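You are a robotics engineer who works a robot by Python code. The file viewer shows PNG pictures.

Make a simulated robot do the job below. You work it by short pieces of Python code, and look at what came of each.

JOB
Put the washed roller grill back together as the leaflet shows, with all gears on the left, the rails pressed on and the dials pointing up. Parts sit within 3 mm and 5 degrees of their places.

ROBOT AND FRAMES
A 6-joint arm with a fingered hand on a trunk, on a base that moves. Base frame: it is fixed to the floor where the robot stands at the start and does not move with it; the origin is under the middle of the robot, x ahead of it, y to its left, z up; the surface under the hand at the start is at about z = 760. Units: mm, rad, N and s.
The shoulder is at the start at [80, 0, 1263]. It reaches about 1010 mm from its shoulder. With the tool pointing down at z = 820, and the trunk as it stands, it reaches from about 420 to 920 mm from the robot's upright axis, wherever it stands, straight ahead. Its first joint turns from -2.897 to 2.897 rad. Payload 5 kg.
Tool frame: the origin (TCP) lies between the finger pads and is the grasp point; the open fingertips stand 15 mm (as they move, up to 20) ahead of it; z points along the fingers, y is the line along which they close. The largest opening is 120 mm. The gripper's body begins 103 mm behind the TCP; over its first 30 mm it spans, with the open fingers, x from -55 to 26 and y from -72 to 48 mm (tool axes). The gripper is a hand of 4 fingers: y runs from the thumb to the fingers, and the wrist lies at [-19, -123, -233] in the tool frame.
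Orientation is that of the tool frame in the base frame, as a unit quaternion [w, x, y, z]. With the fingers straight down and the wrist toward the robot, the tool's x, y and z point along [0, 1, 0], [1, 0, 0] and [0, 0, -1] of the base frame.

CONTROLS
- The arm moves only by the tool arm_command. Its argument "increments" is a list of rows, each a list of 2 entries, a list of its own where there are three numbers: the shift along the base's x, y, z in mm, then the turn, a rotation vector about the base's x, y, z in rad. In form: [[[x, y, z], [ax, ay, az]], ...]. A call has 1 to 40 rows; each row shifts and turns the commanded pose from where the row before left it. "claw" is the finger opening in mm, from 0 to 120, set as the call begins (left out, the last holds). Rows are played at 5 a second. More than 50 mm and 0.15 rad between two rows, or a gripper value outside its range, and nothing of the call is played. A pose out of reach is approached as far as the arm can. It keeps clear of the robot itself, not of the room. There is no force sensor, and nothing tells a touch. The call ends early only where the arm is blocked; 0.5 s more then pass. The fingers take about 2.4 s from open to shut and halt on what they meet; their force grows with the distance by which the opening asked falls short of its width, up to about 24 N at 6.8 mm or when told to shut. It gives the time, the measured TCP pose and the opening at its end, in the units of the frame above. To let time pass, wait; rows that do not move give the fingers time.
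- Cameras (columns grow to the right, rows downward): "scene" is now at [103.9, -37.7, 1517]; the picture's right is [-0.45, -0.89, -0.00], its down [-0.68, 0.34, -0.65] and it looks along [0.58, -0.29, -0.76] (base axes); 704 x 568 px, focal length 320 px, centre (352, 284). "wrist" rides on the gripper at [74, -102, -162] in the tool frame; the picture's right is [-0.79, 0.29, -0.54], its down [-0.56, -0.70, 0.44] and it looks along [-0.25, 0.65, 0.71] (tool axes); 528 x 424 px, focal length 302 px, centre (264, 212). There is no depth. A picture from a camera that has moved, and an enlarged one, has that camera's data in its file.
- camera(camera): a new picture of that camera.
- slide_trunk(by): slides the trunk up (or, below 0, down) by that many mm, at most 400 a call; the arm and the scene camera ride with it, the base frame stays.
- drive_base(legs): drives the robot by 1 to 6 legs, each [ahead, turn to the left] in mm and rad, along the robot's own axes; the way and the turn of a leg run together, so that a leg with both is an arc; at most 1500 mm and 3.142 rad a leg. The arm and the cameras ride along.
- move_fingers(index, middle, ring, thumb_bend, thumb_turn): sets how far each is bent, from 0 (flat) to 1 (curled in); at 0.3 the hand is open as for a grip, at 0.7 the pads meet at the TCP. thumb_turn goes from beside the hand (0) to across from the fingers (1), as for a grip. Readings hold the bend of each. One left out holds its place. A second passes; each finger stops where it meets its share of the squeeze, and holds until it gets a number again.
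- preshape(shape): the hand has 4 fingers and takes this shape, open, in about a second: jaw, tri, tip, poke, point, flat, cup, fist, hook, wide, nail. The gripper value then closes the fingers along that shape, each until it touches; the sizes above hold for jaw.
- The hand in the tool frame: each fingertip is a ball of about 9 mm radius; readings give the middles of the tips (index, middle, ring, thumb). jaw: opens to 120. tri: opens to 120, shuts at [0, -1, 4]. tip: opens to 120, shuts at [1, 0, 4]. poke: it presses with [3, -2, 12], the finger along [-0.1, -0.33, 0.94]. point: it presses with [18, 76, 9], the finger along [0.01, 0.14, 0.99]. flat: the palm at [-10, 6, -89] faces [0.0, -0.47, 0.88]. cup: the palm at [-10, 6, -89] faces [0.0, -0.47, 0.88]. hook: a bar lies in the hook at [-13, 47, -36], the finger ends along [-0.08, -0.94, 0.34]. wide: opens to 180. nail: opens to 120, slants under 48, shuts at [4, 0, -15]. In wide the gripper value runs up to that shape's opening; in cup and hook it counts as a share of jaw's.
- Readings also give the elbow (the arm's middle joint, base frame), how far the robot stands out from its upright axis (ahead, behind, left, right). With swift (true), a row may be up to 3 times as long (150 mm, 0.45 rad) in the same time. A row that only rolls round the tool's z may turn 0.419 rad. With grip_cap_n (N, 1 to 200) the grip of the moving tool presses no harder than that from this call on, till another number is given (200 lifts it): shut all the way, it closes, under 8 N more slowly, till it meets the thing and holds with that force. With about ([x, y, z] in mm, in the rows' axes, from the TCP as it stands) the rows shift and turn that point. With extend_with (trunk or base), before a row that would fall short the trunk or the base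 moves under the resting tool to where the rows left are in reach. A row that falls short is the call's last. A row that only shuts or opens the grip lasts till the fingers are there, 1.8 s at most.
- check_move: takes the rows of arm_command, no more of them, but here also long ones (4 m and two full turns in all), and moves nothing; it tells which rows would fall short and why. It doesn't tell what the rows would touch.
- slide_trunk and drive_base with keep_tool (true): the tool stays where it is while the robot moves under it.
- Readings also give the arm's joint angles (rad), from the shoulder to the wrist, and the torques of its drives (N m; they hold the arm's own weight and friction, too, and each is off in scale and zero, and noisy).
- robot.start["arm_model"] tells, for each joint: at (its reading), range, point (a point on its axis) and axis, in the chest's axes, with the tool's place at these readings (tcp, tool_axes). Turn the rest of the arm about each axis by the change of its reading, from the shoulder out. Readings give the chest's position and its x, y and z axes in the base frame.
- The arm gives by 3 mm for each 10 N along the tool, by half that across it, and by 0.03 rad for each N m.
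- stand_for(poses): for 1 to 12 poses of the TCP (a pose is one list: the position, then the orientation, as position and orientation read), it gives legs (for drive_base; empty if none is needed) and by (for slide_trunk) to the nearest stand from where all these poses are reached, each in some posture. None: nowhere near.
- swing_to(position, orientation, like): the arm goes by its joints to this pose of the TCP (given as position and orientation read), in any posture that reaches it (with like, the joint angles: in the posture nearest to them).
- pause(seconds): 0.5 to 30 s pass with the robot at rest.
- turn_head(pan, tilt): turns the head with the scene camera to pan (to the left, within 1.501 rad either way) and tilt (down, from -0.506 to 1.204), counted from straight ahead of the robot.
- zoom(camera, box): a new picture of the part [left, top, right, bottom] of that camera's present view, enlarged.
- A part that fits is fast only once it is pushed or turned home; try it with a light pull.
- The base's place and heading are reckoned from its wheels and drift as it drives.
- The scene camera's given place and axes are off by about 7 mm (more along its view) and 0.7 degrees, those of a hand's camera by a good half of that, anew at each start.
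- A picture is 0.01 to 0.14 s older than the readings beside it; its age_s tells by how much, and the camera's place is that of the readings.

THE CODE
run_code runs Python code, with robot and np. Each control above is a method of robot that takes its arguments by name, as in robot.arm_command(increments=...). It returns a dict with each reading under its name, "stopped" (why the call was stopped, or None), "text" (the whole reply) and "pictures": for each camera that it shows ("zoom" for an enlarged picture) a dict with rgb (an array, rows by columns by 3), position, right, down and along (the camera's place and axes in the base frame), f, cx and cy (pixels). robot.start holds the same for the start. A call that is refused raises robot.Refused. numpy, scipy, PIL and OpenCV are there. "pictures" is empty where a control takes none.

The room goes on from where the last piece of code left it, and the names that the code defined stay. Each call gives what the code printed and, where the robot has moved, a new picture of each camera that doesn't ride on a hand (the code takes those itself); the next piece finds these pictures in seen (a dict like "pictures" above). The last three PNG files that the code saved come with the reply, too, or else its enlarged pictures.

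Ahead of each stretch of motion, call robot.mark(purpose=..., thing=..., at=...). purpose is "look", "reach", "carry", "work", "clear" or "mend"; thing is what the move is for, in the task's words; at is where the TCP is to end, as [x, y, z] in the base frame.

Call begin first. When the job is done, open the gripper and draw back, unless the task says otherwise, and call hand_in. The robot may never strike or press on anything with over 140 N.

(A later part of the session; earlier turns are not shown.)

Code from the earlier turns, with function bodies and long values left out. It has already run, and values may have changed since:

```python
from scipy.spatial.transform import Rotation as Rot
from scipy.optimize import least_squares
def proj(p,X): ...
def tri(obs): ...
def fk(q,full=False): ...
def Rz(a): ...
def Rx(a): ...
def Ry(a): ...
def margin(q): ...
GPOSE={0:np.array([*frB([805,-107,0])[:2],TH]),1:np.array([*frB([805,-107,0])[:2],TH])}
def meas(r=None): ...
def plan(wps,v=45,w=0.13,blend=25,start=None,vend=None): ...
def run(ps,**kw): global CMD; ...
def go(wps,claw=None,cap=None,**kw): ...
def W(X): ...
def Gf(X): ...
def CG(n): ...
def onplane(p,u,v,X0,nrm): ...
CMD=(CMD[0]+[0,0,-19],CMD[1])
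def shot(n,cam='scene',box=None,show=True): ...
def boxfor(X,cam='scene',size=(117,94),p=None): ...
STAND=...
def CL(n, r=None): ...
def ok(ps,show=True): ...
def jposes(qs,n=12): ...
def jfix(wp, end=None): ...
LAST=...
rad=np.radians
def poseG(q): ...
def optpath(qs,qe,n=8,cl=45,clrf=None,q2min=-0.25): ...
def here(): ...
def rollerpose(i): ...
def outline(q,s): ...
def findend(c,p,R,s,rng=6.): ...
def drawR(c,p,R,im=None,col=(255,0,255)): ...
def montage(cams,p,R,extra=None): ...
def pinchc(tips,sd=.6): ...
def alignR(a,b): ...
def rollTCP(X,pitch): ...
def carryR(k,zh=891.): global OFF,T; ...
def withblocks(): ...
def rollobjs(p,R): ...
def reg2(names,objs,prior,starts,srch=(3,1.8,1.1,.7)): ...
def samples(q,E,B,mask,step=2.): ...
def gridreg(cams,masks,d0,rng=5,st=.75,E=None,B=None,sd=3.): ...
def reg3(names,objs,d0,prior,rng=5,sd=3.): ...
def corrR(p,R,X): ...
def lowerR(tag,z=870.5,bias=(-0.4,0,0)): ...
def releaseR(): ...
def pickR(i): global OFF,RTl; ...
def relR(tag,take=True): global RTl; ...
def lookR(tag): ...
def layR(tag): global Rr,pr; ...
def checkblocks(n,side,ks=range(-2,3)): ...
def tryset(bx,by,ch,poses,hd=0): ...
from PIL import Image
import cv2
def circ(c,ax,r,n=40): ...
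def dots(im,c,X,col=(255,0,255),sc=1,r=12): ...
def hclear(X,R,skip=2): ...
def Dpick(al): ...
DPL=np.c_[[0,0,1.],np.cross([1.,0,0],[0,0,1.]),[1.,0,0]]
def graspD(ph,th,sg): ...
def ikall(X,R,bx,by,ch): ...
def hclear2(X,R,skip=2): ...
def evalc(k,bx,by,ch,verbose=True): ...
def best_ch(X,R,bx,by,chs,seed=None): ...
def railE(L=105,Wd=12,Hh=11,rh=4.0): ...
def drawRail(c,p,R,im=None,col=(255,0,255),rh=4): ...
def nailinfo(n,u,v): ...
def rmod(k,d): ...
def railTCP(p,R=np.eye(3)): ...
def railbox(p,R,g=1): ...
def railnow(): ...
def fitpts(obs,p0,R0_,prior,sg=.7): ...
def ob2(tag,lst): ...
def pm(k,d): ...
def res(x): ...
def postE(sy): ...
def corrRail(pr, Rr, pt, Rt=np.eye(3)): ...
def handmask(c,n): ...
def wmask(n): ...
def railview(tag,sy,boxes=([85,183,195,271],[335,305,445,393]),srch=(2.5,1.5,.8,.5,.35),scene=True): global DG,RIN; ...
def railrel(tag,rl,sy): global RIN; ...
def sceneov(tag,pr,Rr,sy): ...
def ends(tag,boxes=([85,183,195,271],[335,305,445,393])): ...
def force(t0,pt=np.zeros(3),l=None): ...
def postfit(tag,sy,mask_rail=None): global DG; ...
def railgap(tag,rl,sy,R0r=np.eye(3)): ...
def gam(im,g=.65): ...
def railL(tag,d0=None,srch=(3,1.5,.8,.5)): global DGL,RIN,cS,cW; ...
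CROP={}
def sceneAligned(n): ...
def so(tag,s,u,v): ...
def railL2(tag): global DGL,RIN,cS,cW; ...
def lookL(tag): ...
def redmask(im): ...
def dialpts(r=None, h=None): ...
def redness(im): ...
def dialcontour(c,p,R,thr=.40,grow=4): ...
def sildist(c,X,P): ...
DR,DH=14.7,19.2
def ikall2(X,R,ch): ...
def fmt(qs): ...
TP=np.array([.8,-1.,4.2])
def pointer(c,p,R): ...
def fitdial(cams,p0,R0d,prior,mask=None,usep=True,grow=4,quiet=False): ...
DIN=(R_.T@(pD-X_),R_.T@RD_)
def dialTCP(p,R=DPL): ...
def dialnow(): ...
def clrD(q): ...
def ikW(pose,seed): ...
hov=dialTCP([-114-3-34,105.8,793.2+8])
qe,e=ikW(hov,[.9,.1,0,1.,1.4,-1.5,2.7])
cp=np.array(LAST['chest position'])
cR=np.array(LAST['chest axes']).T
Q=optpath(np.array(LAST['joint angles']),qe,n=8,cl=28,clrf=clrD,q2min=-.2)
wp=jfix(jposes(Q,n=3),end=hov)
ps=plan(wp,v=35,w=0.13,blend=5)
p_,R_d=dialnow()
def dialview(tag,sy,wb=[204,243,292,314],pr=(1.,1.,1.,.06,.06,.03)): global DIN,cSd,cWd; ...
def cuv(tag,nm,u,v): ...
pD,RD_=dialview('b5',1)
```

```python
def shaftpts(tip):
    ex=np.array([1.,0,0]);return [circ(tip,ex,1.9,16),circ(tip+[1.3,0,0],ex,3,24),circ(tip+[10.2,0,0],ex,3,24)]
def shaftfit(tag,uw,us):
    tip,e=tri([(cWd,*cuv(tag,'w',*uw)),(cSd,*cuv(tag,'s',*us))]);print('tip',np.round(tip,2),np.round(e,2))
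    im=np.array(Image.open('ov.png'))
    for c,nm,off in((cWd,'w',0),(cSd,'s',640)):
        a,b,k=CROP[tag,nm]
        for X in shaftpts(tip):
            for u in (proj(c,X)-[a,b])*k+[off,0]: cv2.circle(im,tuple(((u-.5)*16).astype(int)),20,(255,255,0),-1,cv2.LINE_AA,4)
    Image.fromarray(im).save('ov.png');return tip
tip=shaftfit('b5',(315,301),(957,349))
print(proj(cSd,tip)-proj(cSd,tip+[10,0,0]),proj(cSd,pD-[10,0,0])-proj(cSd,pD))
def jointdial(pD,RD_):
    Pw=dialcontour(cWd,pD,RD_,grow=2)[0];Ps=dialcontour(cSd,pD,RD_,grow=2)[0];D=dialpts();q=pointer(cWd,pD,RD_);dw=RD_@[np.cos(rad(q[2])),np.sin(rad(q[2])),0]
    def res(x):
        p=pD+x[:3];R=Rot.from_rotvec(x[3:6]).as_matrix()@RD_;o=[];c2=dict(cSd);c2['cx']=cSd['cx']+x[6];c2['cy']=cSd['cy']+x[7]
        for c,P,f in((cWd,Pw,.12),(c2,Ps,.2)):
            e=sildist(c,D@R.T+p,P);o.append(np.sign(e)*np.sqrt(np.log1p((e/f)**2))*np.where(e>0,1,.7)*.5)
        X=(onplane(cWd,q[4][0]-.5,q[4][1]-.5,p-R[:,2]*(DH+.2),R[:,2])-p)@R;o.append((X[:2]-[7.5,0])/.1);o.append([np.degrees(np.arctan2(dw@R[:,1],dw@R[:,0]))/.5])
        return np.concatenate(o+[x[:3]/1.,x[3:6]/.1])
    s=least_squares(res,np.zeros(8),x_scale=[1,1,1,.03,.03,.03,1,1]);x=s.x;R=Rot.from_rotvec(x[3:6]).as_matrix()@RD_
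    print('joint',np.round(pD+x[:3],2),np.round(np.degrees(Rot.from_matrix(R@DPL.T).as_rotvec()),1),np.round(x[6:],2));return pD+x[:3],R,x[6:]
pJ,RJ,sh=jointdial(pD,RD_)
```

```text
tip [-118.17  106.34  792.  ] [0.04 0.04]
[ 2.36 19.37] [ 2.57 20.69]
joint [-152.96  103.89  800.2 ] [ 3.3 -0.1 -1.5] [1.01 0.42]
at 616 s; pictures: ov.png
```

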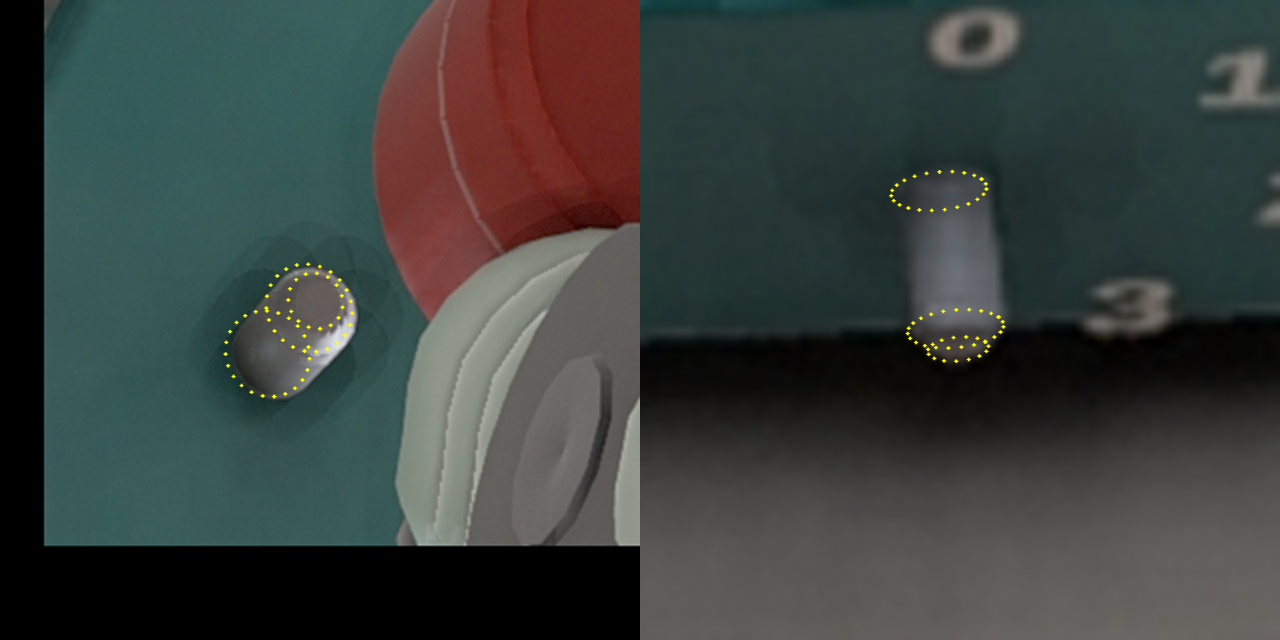

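```python
shot('b5f','wrist',box=[140,285,272,391],show=False)
TIP=tip+[0,-.15,.1]
X_,R_=here();RJ=Rz(rad(.4))@RJ;DIN=(R_.T@(pJ-X_),R_.T@RJ)
def corrDial(p,R,pt,Rt=DPL):
    A=Rz(GPOSE[STAND][2]);dR=A@(Rt@R.T)@A.T;Rn=dR@CMD[1]
    return (CMD[0]+CMD[1]@DIN[0]+A@(np.array(pt,float)-p)-Rn@DIN[0],Rn)
r=go([corrDial(pJ,RJ,TIP+[-16,0,0]),corrDial(pJ,RJ,TIP+[-5.5,0,0])],v=6,w=.02,blend=4)
pD,RD_=dialview('b6',1);shot('b6f','wrist',box=[140,285,272,391],show=False)
def faceimg(c,xf,y0,y1,z0,z1,k=8):
    Y,Z=np.meshgrid(np.arange(y1,y0,-1/k),np.arange(z1,z0,-1/k));uv=proj(c,np.stack([np.full(Y.shape,xf),Y,Z],-1).reshape(-1,3)).reshape(*Y.shape,2)-.5
    return cv2.remap(gam(c['rgb']),uv[...,0].astype(np.float32),uv[...,1].astype(np.float32),cv2.INTER_LINEAR)
f1,f2=[faceimg(CL(n),TIP[0]+10.2,20,120,765,825,6) for n in('b5f','b6f')];Image.fromarray(np.hstack([f1,f2])).save('ov3.png');print(pD-TIP)
```

```text
rows 8 bad [] min margin 0.32 max step 0.02 elbow z 1061 q end [ 0.96 -0.02  0.    1.07  1.35 -1.6   2.65]
stopped None t 617.6 pos [647.0, -236.7, 793.3] w 25.5 q [0.969, -0.007, 0.0, 1.052, 1.349, -1.607, 2.646]
  err [-1.54 -3.19 -0.17] [ 3.7 -2.4  1.5] tips [[1.0, 20.9, 5.1], [-11.3, -3.5, -70.2], [-33.0, -5.6, -78.3], [0.1, -21.4, 3.7]]
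   inl 0.66 ptr [(np.float64(0.34), array([ 7.48, -0.  ]), np.float64(0.05), array([ 2.8, 10.8]))] sd [0.47 0.35 0.11 0.48 0.56 0.59]
   inl 0.49 ptr [None] sd [0.08 0.12 0.1  1.13 0.41 0.6 ]
   scene-wrist [ 1.6 -0.6  0. ] rot [ 0.2  1.9 -1.1]
dial [-121.56  104.15  792.66] rot [ 0.2 -0.4 -1. ] DIN [-2.52 -0.01 19.05]
[-3.39 -2.04  0.56]
at 618 s; pictures: scene, ov2.png, ov.png, ov3.png
```

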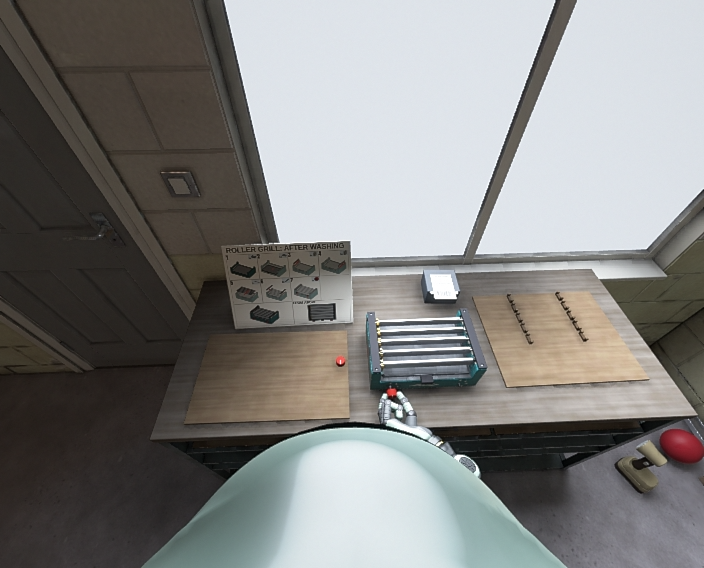

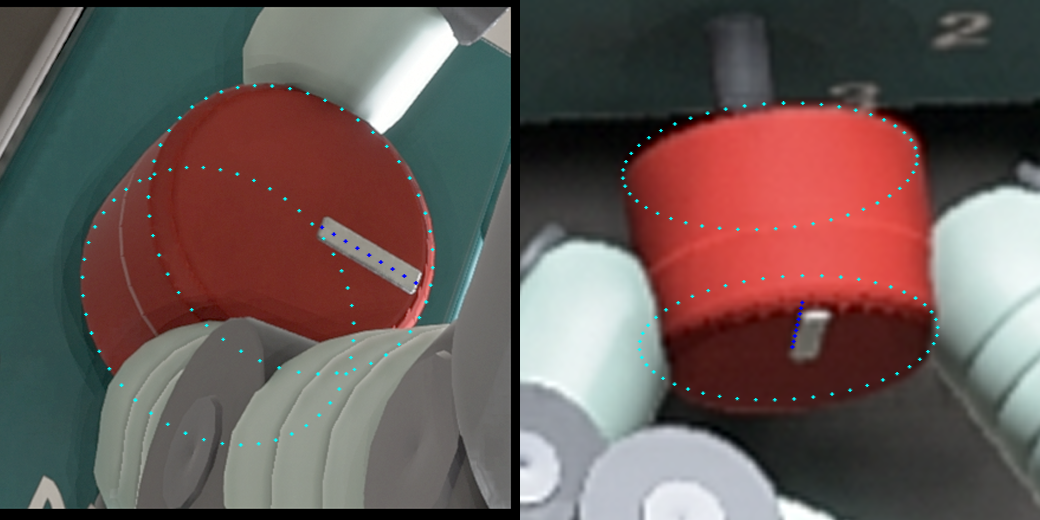

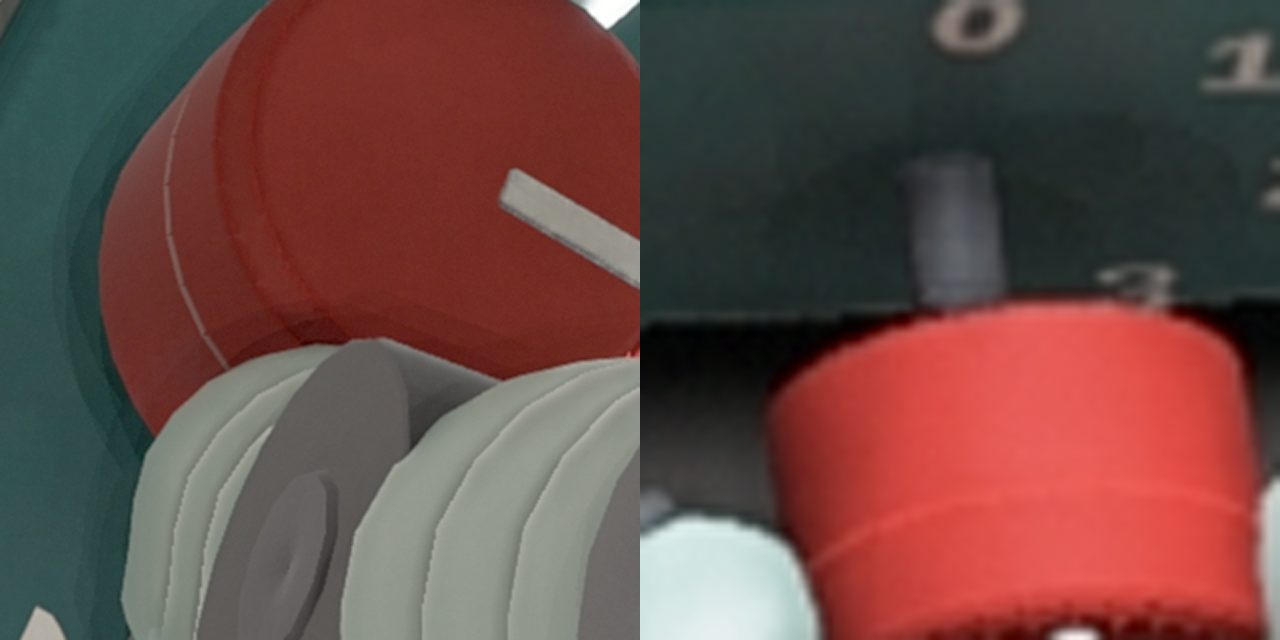

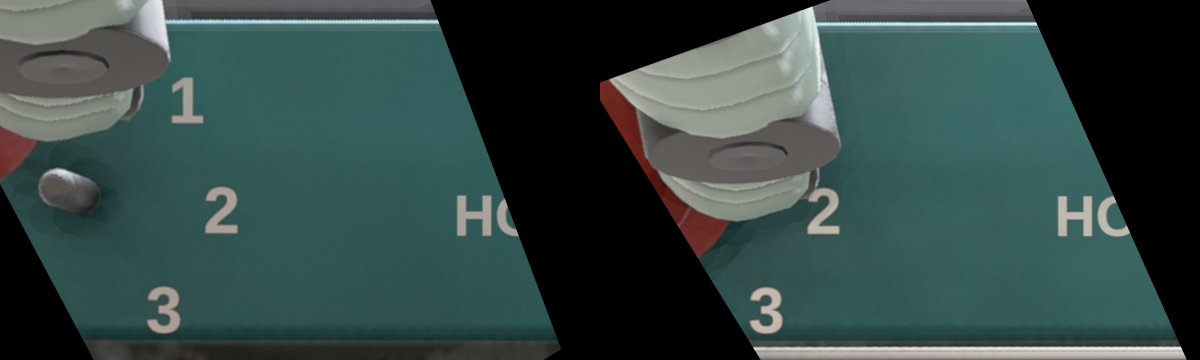

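```python
t0=np.array(LAST['joint torques'])
robot.mark(purpose='work',thing='dial',at=W([-119,104.8,793.2]).tolist())
Rj=Rz(rad(.4))@RD_
r=go([corrDial(pD,Rj,[-121.2,106.0,792.1]),corrDial(pD,Rj,[-112.5,106.0,792.1])],v=1.8,w=.012,blend=.4)
print(force(t0,TP))
pD,RD_=dialview('b7',1);print(pD-TIP)
```

```text
Traceback (most recent call last):
  File "code299", line 4, in <module>
    r=go([corrDial(pD,Rj,[-121.2,106.0,792.1]),corrDial(pD,Rj,[-112.5,106.0,792.1])],v=1.8,w=.012,blend=.4)
  File "code17", line 73, in go
    ps=plan(wps,**kw);q,bad=chk(ps);assert not bad
ValueError: `rotations` must be a sequence of at least 2 rotations.
at 618 s; pictures: none, as the robot has not moved
```

```python
w=[corrDial(pD,Rj,[-121.2,106.0,792.1]),corrDial(pD,Rj,[-112.5,106.0,792.1])];print(CMD[0],[x[0] for x in w],[np.linalg.det(x[1]) for x in w])
import traceback
try: ps=plan(w,v=1.8,w=.012,blend=.4);print(len(ps))
except Exception: print(traceback.format_exc())
for b in(.5,1.):
    try: ps=plan(w,v=2,w=.012,blend=b);print(b,len(ps),[np.round(Gf(p),1).tolist() for p,R in ps])
    except Exception as e: print(b,e)
```

```text
[ 648.54 -233.51  793.47] [array([ 649.46, -232.08,  793.05]), array([ 657.64, -235.05,  793.05])] [np.float64(1.0000022499999965), np.float64(1.0000022499999965)]
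Traceback (most recent call last):
  File "code300", line 3, in <module>
    try: ps=plan(w,v=1.8,w=.012,blend=.4);print(len(ps))
            ~~~~^^^^^^^^^^^^^^^^^^^^^^^^^
  File "<string>", line 25, in plan
  File "scipy/spatial/transform/_rotation.pyx", line 3764, in scipy.spatial.transform._rotation.Slerp.__init__
ValueError: `rotations` must be a sequence of at least 2 rotations.

0.5 8 [[-140.2, 107.3, 793.3], [-140.0, 108.4, 793.1], [-138.1, 108.4, 793.1], [-136.3, 108.4, 793.1], [-134.4, 108.4, 793.1], [-132.9, 108.4, 793.1], [-131.8, 108.4, 793.1], [-131.3, 108.4, 793.1]]
1.0 8 [[-140.3, 107.3, 793.3], [-139.9, 108.3, 793.1], [-138.1, 108.4, 793.1], [-136.2, 108.4, 793.1], [-134.4, 108.4, 793.1], [-132.9, 108.4, 793.1], [-131.8, 108.4, 793.1], [-131.3, 108.4, 793.1]]
at 618 s; pictures: none, as the robot has not moved
```

```python
r=go(w,v=2,w=.012,blend=.5)
print(force(t0,TP))
pD,RD_=dialview('b7',1);print(pD-TIP)
```

```text
rows 8 bad [] min margin 0.34 max step 0.02 elbow z 1062 q end [ 0.93 -0.    0.    1.06  1.35 -1.58  2.66]
stopped None t 619.3 pos [654.8, -236.0, 791.3] w 25.8 q [0.946, 0.003, 0.0, 1.038, 1.349, -1.592, 2.651]
  err [-2.84 -0.95 -1.75] [11.8 -1.1 -1. ] tips [[1.0, 20.9, 5.1], [-11.3, -3.5, -70.2], [-33.0, -5.6, -78.3], [0.9, -20.4, 3.4]]
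[-9.1 -1.7  0.7]
   inl 0.66 ptr [(np.float64(0.33), array([ 7.48, -0.  ]), np.float64(-0.03), array([ 2.8, 10.8]))] sd [0.47 0.36 0.12 0.49 0.56 0.55]
   inl 0.62 ptr [None] sd [0.06 0.11 0.1  1.13 0.31 0.53]
   scene-wrist [-0.1 -1.1  0. ] rot [ 1.9 -0.2  2. ]
dial [-115.07  107.48  791.06] rot [ 1.8 -3.1 -1.2] DIN [-3.   -0.16 18.35]
[ 3.1   1.29 -1.04]
at 619 s; pictures: scene, ov2.png, ov.png
```

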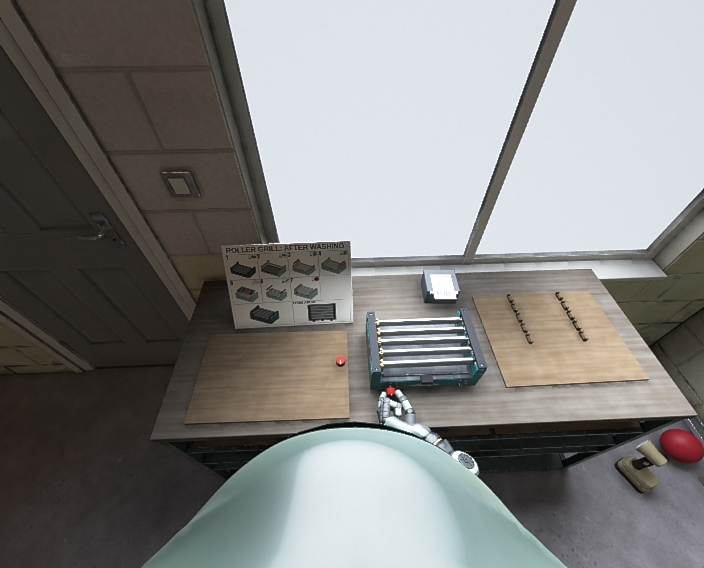

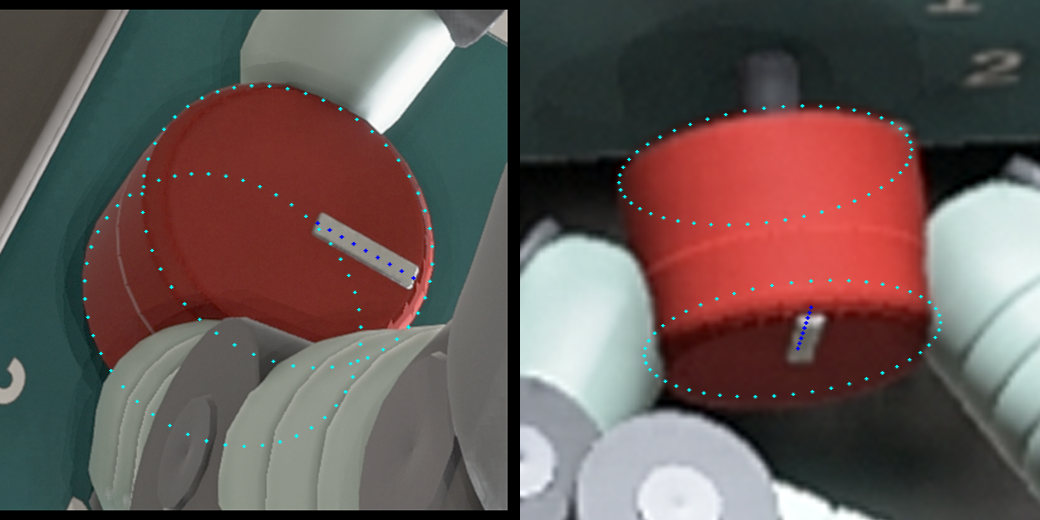

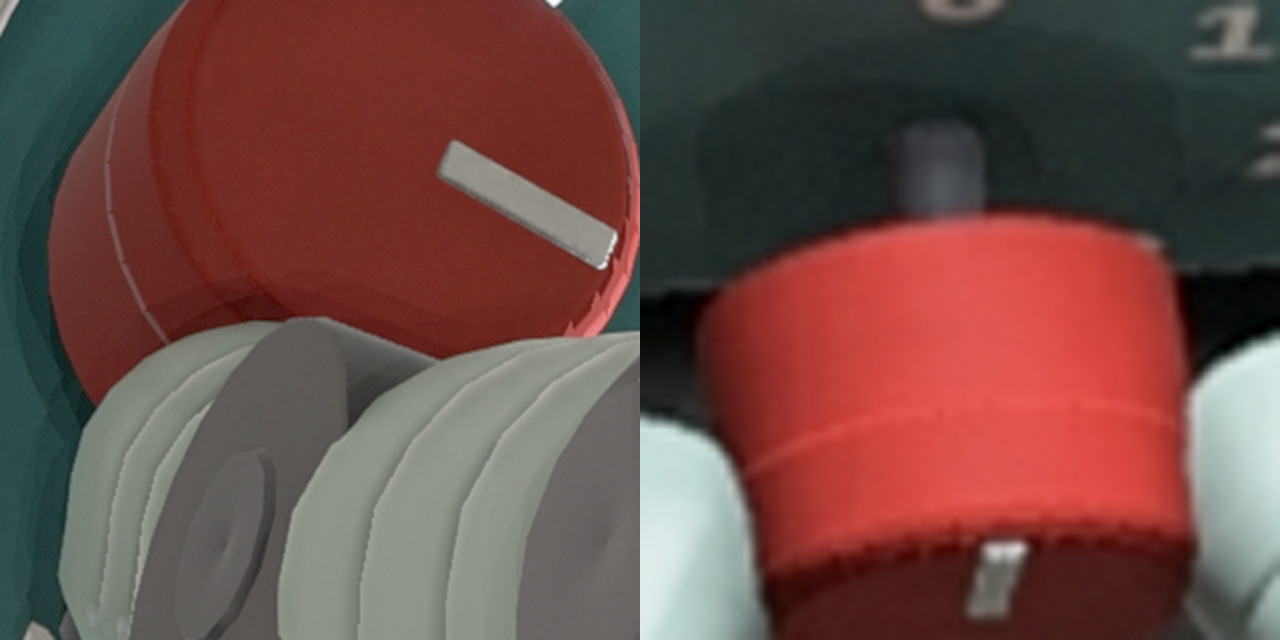

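```python
shot('b7f','wrist',box=[140,285,272,391],show=False)
def digits(n,xf,pts,k=6,y0=20,y1=120):
    f=faceimg(CL(n),xf,y0,y1,765,825,k);g=f.astype(float);m=(g[...,0]>.85*g[...,1])&(g[...,0]>110);out=[]
    for (yy,zz,hw,hh) in pts:
        u,v=int((y1-yy)*k),int((825-zz)*k);w=m[max(0,v-hh*k):v+hh*k,max(0,u-hw*k):u+hw*k];vv,uu=np.where(w)
        out.append([y1-(uu.mean()+max(0,u-hw*k))/k,825-(vv.mean()+max(0,v-hh*k))/k,len(uu)] if len(uu) else [np.nan]*3)
    return np.array(out),f
pts=[(92.6,773.3,5,5),(41.5,789,4,5)];fs=[]
for n in('b5f','b6f','b7f'):
    o,f=digits(n,TIP[0]+10.2,pts);print(n,np.round(o,2).tolist());fs.append(f[:,:530])
Image.fromarray(np.hstack(fs)).save('ov3.png')
ims=[]
for n in('b5s','b6s','b7s'):
    c=CG(n);u,v=proj(c,np.array([-104,104.8,793.2]));k=6;M=np.array([[k,0,250-(u-.5)*k-.5],[0,k,170-(v-.5)*k-.5]]);ims.append(cv2.warpAffine(gam(c['rgb'],.7),M,(520,900),flags=cv2.INTER_CUBIC))
Image.fromarray(np.hstack(ims)).save('ov.png')
```

```text
b5f [[92.46, 773.39, 843.0], [41.08, 789.14, 851.0]]
b6f [[92.06, 773.32, 861.0], [40.92, 789.08, 849.0]]
b7f [[92.18, 772.22, 1105.0], [41.25, 788.91, 846.0]]
at 619 s; pictures: ov3.png, ov.png
```

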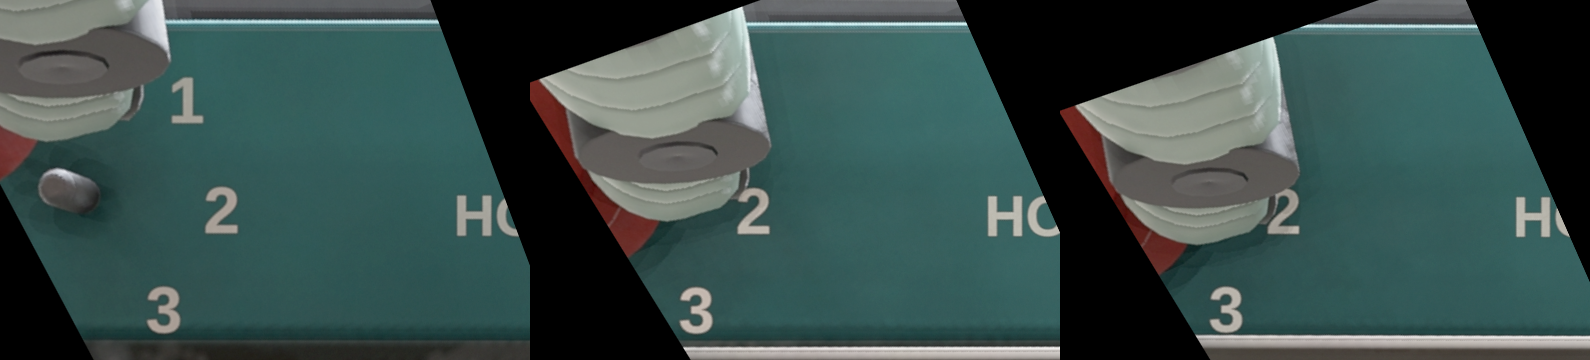

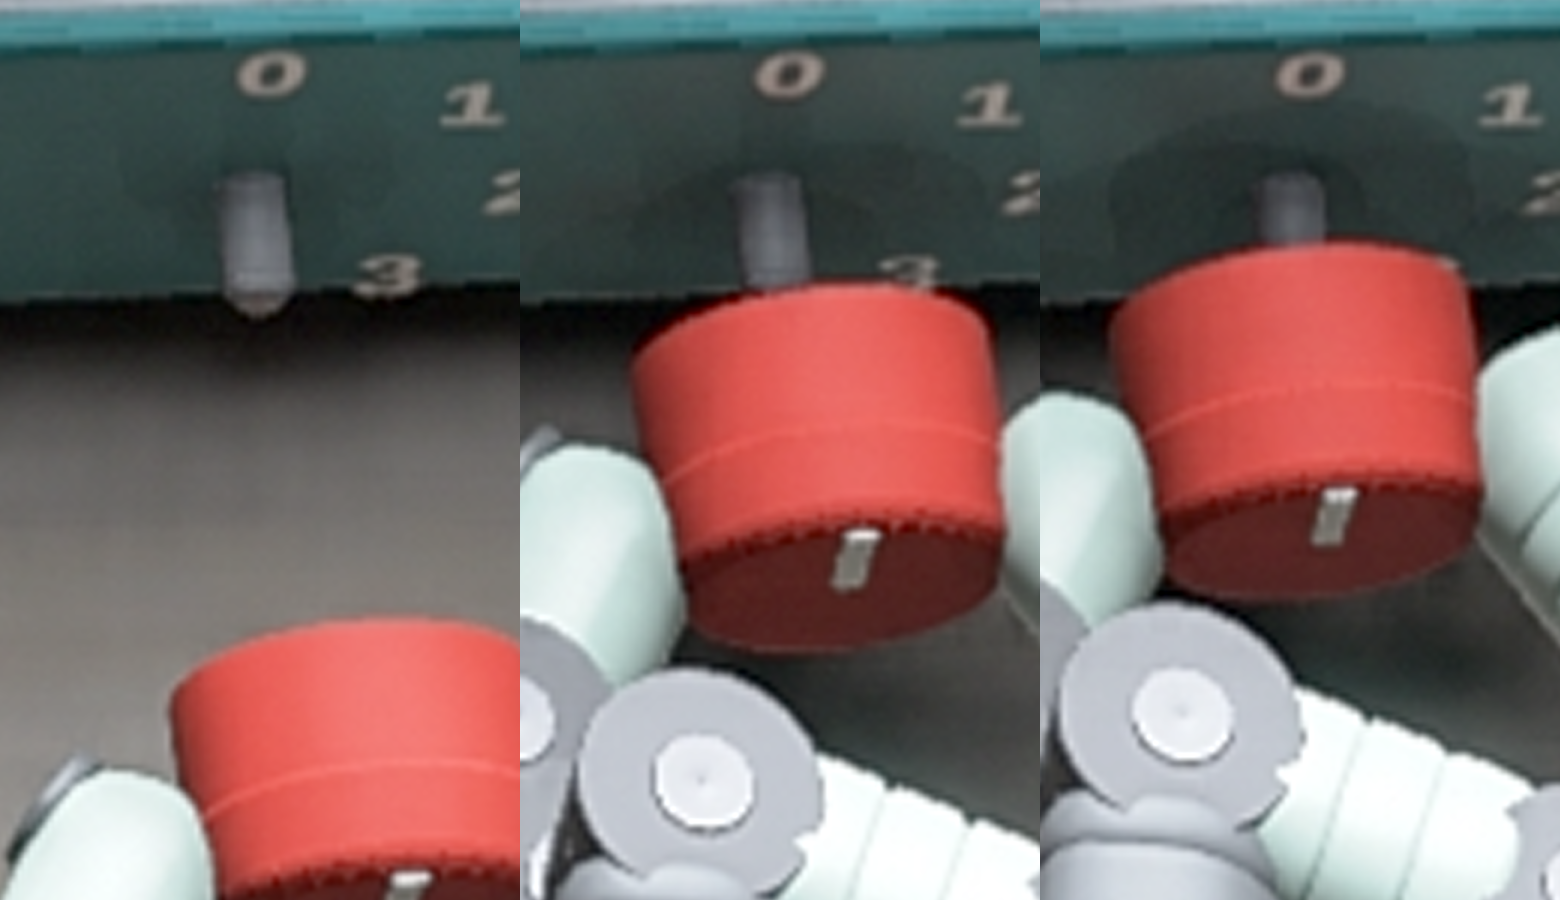

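```python
Rj=Rz(rad(.8))@Rx(rad(-.4))@RD_
w=[corrDial(pD,Rj,pD+[-2.,-.7,1.2]),corrDial(pD,Rj,pD+[3.0,-.7,1.2])]
r=go(w,v=1.5,w=.015,blend=.5)
print(force(t0,TP))
def dialscene(tags,sy):
    ims=[]
    for n in tags:
        c=CG(n);u,v=proj(c,np.array([-104,sy*104.8,793.2]));k=6;M=np.array([[k,0,250-(u-.5)*k-.5],[0,k,170-(v-.5)*k-.5]]);ims.append(cv2.warpAffine(gam(c['rgb'],.7),M,(520,680),flags=cv2.INTER_CUBIC))
    Image.fromarray(np.hstack(ims)).save('ov.png')
pD,RD_=dialview('b8',1);print(pD-TIP);dialscene(['b5s','b7s','b8s'],1)
```

```text
rows 10 bad [] min margin 0.27 max step 0.03 elbow z 1062 q end [ 0.91 -0.02  0.    1.14  1.31 -1.56  2.74]
stopped None t 621.4 pos [659.5, -238.6, 794.5] w 26.1 q [0.92, -0.014, 0.0, 1.119, 1.311, -1.564, 2.731]
  err [-0.72 -1.75 -0.77] [ 6.4 -3.6 -1.9] tips [[1.0, 20.9, 5.1], [-11.3, -3.5, -70.2], [-33.0, -5.6, -78.3], [0.2, -21.3, 2.4]]
[-2.9  0.8  1.1]
   inl 0.68 ptr [(np.float64(0.37), array([7.48, 0.01]), np.float64(0.02), array([ 2.8, 10.8]))] sd [0.46 0.35 0.11 0.48 0.55 0.58]
   inl 0.59 ptr [None] sd [0.08 0.13 0.1  1.13 0.4  0.68]
   scene-wrist [ 1.3 -1.6  0. ] rot [-0.9  4.7  1.6]
dial [-110.05  106.21  793.01] rot [-0.8  1.7 -0.4] DIN [-2.6  -0.64 18.16]
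[8.12 0.02 0.91]
at 621 s; pictures: scene, ov2.png, ov.png
```

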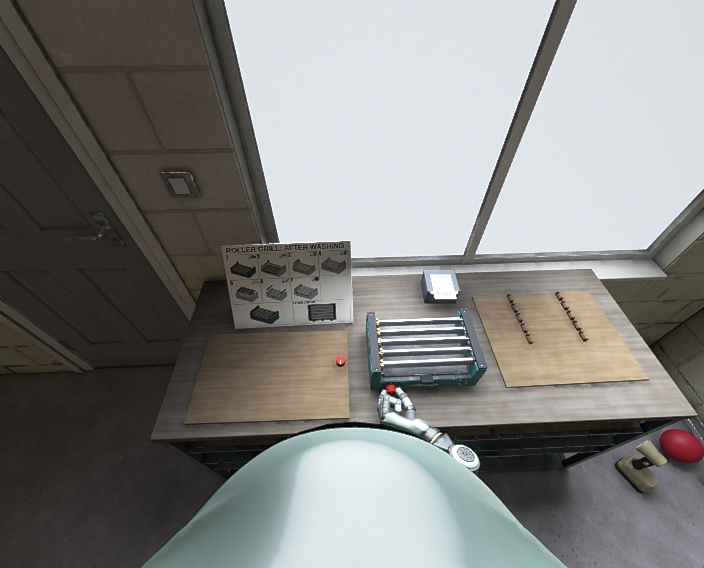

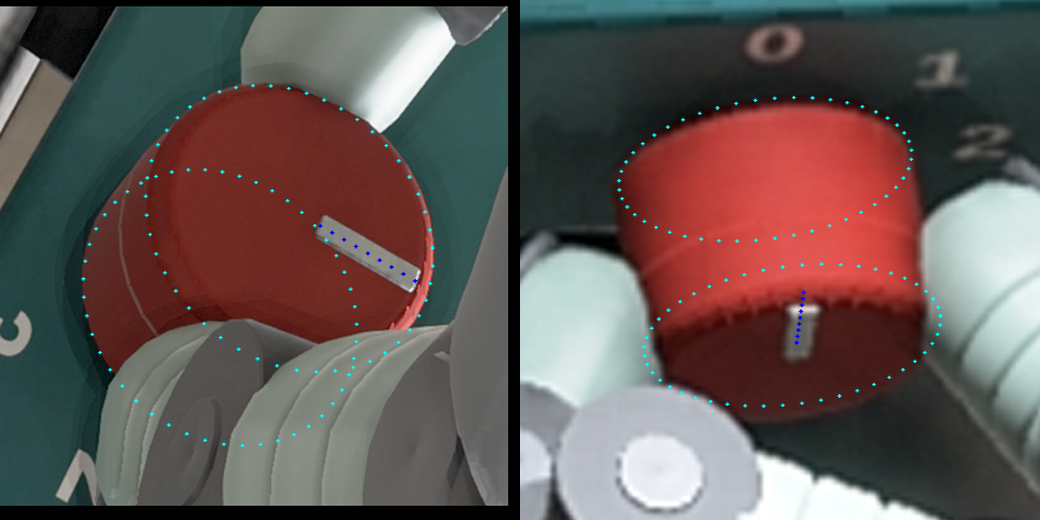

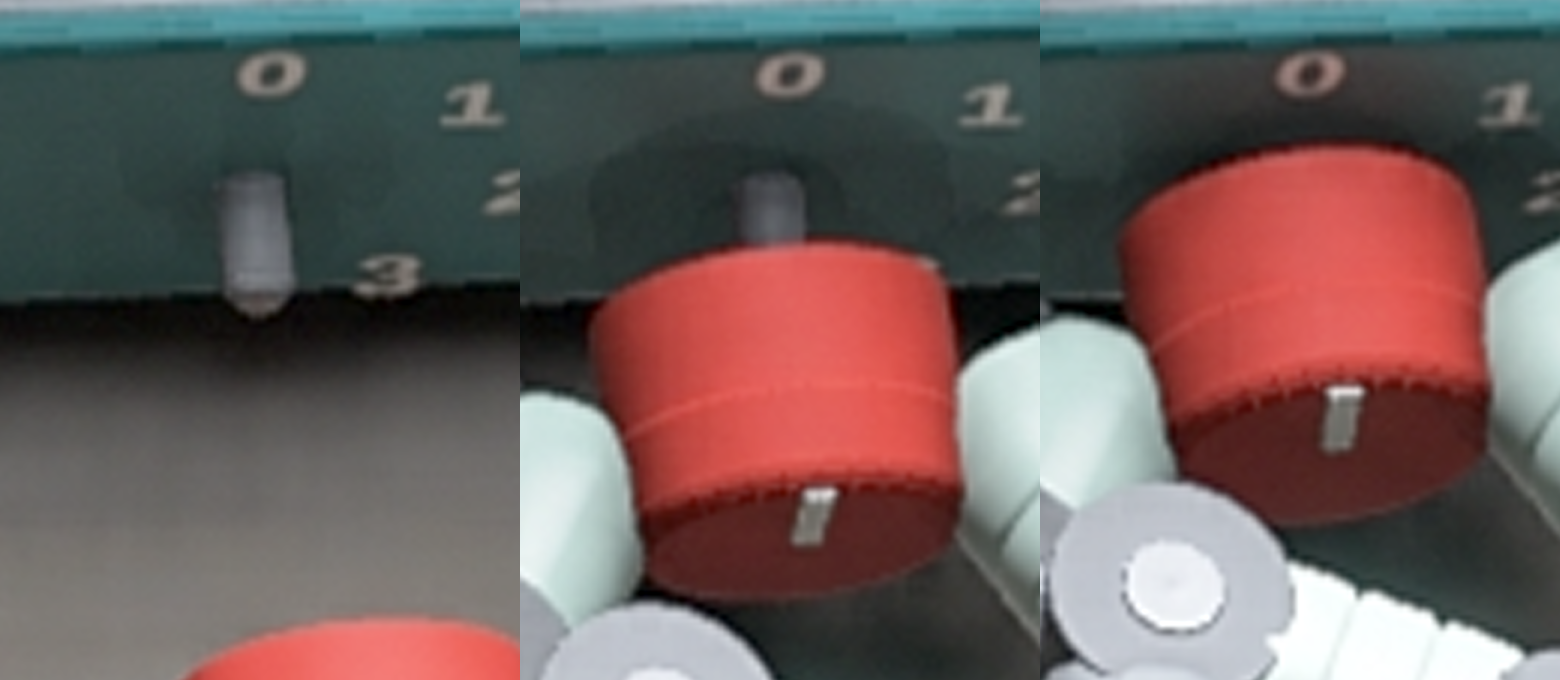

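```python
Rj=Rx(rad(.3))@Ry(rad(-.7))@RD_
w=[corrDial(pD,Rj,pD+[9.5,0,-.3])]
r=go(w,v=2,w=.015,cap=22)
print(force(t0,TP))
pD,RD_=dialview('b9',1);print(pD-TIP);dialscene(['b5s','b8s','b9s'],1)
```

```text
rows 7 bad [] min margin 0.27 max step 0.02 elbow z 1062 q end [ 0.9   0.    0.    1.09  1.33 -1.55  2.71]
stopped None t 622.9 pos [662.3, -240.3, 793.1] w 25.4 q [0.915, 0.005, 0.0, 1.079, 1.328, -1.566, 2.705]
  err [-6.79 -0.09 -1.55] [ 6.1 -4.3 -3.5] tips [[3.5, 21.2, 5.5], [-11.3, -3.5, -70.2], [-33.0, -5.6, -78.3], [0.2, -21.3, 2.4]]
[-10.3  -0.6   0.9]
   inl 0.69 ptr [(np.float64(0.41), array([7.45, 0.01]), np.float64(-0.03), array([ 2.8, 10.8]))] sd [0.46 0.37 0.11 0.47 0.54 0.6 ]
   inl 0.62 ptr [None] sd [0.07 0.11 0.1  1.12 0.35 0.66]
   scene-wrist [ 2.4 -0.8  0. ] rot [-6.   3.   1.1]
dial [-107.5   105.95  791.87] rot [-5.9  0.8 -1.2] DIN [-2.41 -0.3  17.53]
[10.68 -0.24 -0.23]
at 623 s; pictures: scene, ov2.png, ov.png
```

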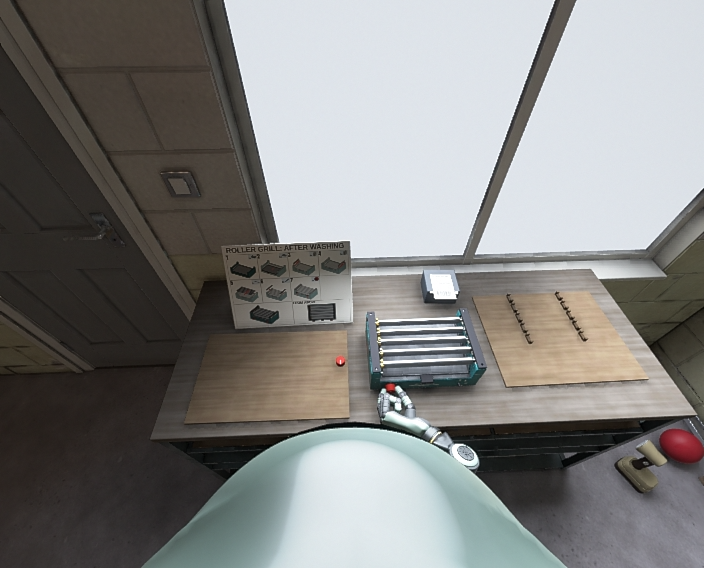

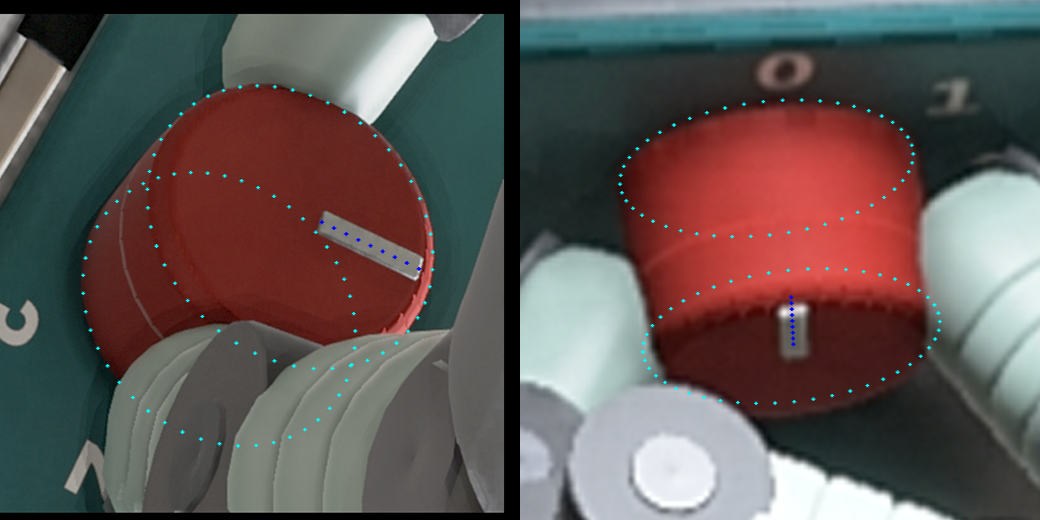

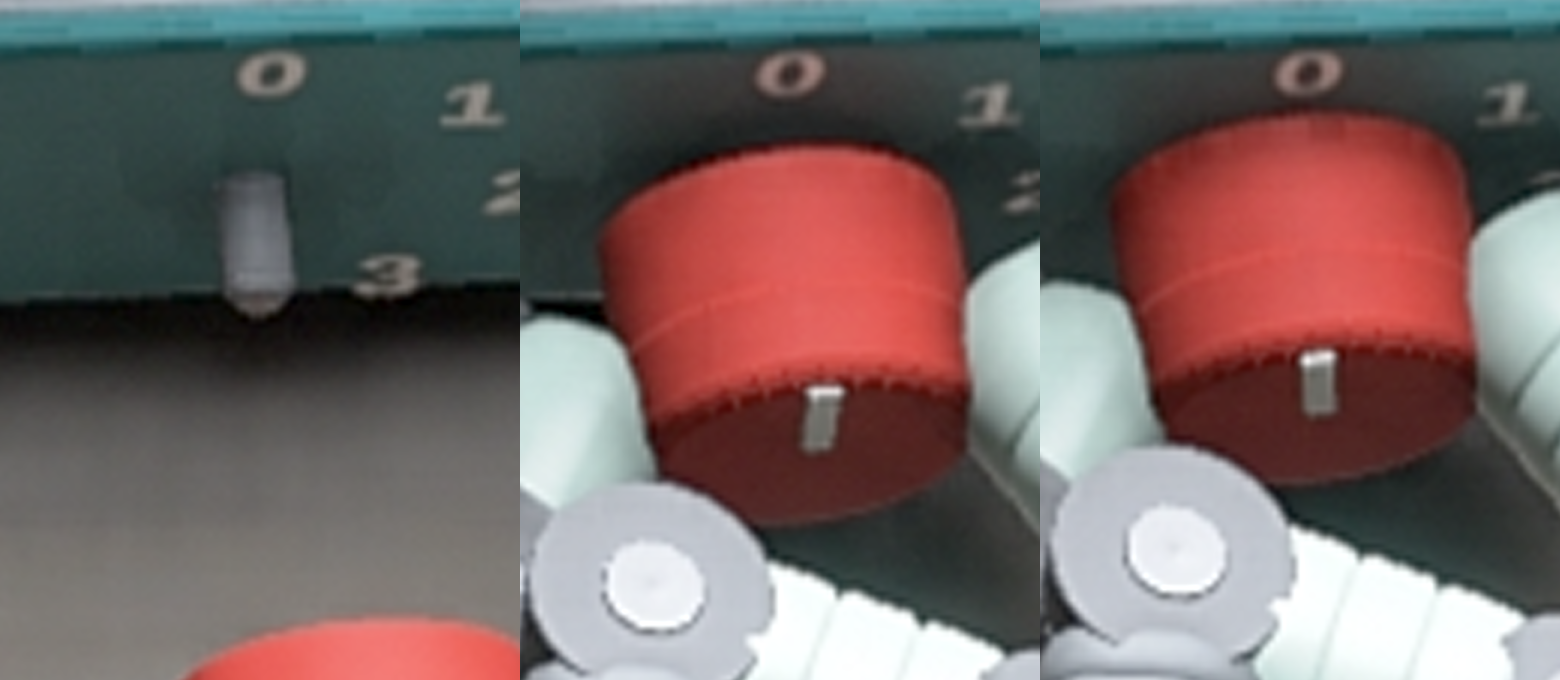

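```python
robot.mark(purpose='mend',thing='dial',at=W([-119,104.8,793.2]).tolist())
X_,R_=here();P_,Rm=meas();A=Rz(GPOSE[STAND][2])
def rolled(cmd,ang,dx,ctr_tool):
    dR=A@Rx(rad(ang))@A.T;Rn=dR@cmd[1];return (cmd[0]+cmd[1]@ctr_tool+A@[dx,0,0]-Rn@ctr_tool,Rn)
ctr=DIN[0]-DIN[1][:,2]*12
r=go([rolled(CMD,0,-5,ctr),rolled(CMD,5.6,-5,ctr)],v=2.5,w=.025,blend=.5)
print(force(t0,TP))
pD,RD_=dialview('b10',1);print(pD-TIP);dialscene(['b8s','b9s','b10s'],1)
```

```text
rows 8 bad [] min margin 0.28 max step 0.02 elbow z 1063 q end [ 0.92  0.04  0.    1.    1.37 -1.6   2.73]
stopped None t 624.8 pos [662.2, -240.2, 793.4] w 25.4 q [0.929, 0.049, 0.0, 0.981, 1.368, -1.614, 2.716]
  err [-2.16 -1.6  -1.13] [ 3.5 -6.2  2.9] tips [[3.5, 21.2, 5.5], [-11.3, -3.5, -70.2], [-33.0, -5.6, -78.3], [2.2, -21.4, 3.0]]
[-2.8 -0.1  2.2]
   inl 0.65 ptr [(np.float64(0.32), array([ 7.47, -0.01]), np.float64(0.34), array([ 2.8, 10.7]))] sd [0.52 0.42 0.12 0.48 0.58 0.6 ]
   inl 0.57 ptr [None] sd [0.09 0.12 0.1  1.13 0.4  0.73]
   scene-wrist [ 2.4 -1.3  0. ] rot [6.9 0.7 0. ]
dial [-107.28  105.92  791.46] rot [ 6.8 -1.6 -1.6] DIN [-1.64 -0.66 18.02]
[10.9  -0.27 -0.64]
at 625 s; pictures: scene, ov2.png, ov.png
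```

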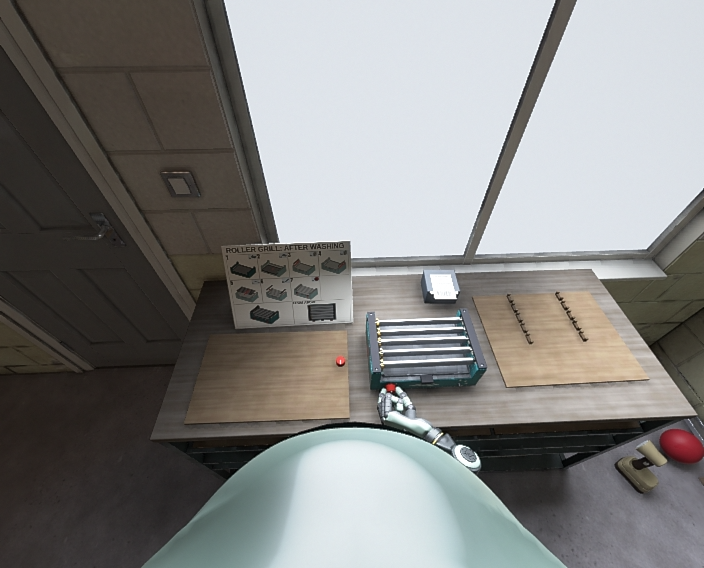

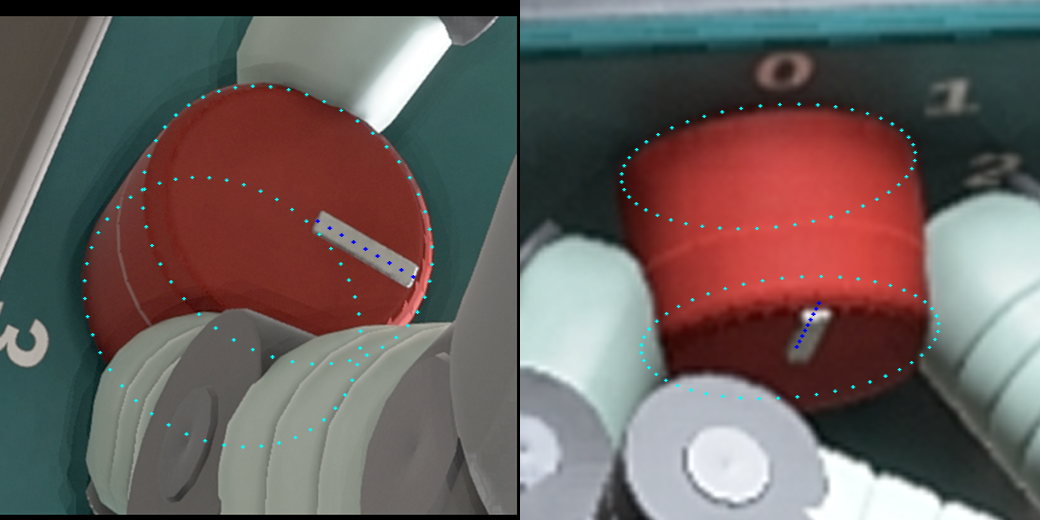

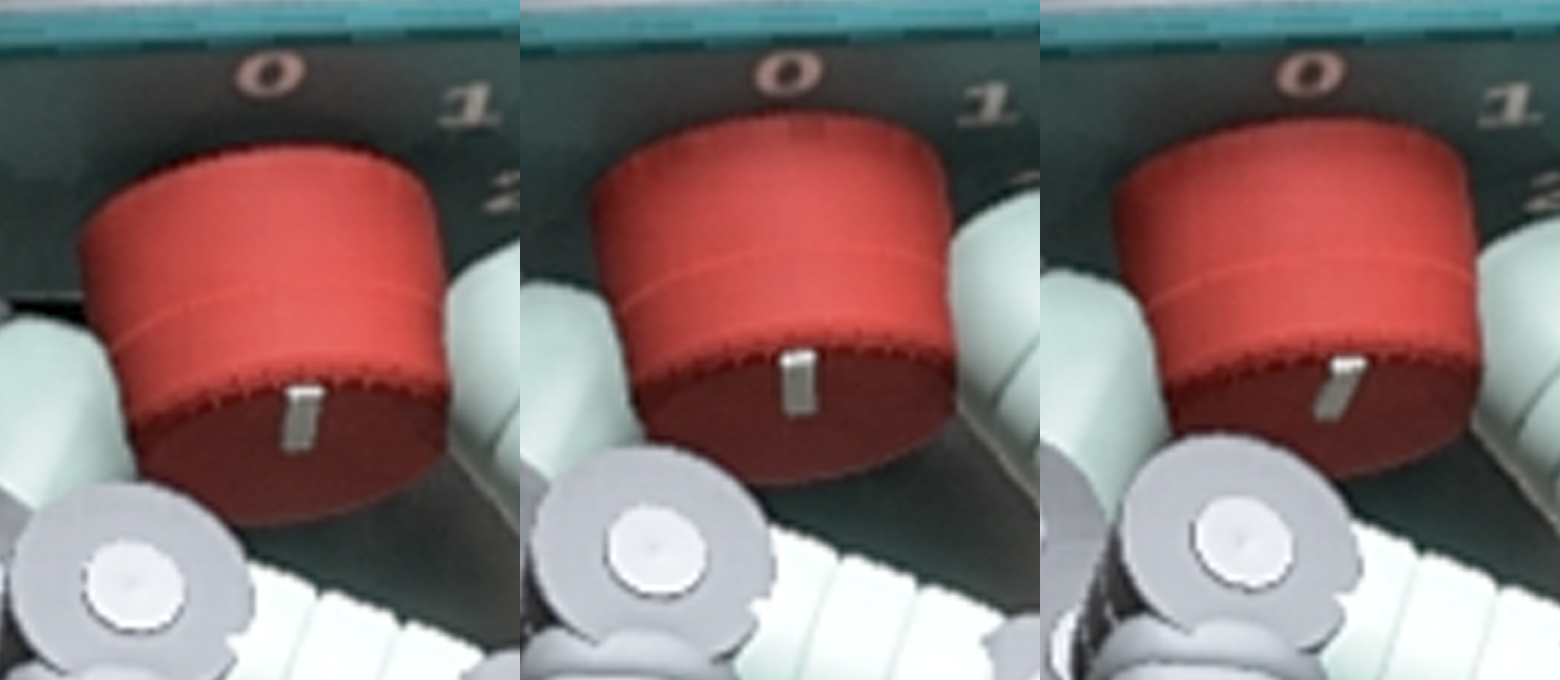

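```python
ctr=DIN[0]-DIN[1][:,2]*12
r=go([rolled(CMD,-4.6,0,ctr)],v=2.5,w=.02,cap=8)
print(force(t0,TP))
pD,RD_=dialview('b11',1);print(pD-TIP);dialscene(['b8s','b10s','b11s'],1)
```

```text
rows 7 bad [] min margin 0.28 max step 0.02 elbow z 1063 q end [ 0.91  0.01  0.    1.08  1.33 -1.57  2.71]
stopped None t 626.5 pos [661.8, -241.5, 793.6] w 25.5 q [0.922, 0.016, 0.0, 1.059, 1.332, -1.585, 2.709]
  err [-2.62 -3.08 -1.01] [ 8.6 -3.7  4.7] tips [[1.0, 22.0, 5.5], [-11.3, -3.5, -70.2], [-33.0, -5.6, -78.3], [2.2, -21.4, 3.0]]
[-1.6  1.7  1.3]
   inl 0.67 ptr [(np.float64(0.35), array([7.47, 0.01]), np.float64(0.18), array([ 2.8, 10.8]))] sd [0.53 0.44 0.11 0.48 0.54 0.57]
   inl 0.59 ptr [None] sd [0.08 0.13 0.1  1.13 0.38 0.76]
   scene-wrist [ 1.9 -0.2  0. ] rot [4.7 1.7 0. ]
dial [-107.01  104.65  791.87] rot [ 4.5 -0.4 -1.3] DIN [-2.02 -0.49 18.17]
[11.17 -1.54 -0.24]
at 627 s; pictures: scene, ov2.png, ov.png
```

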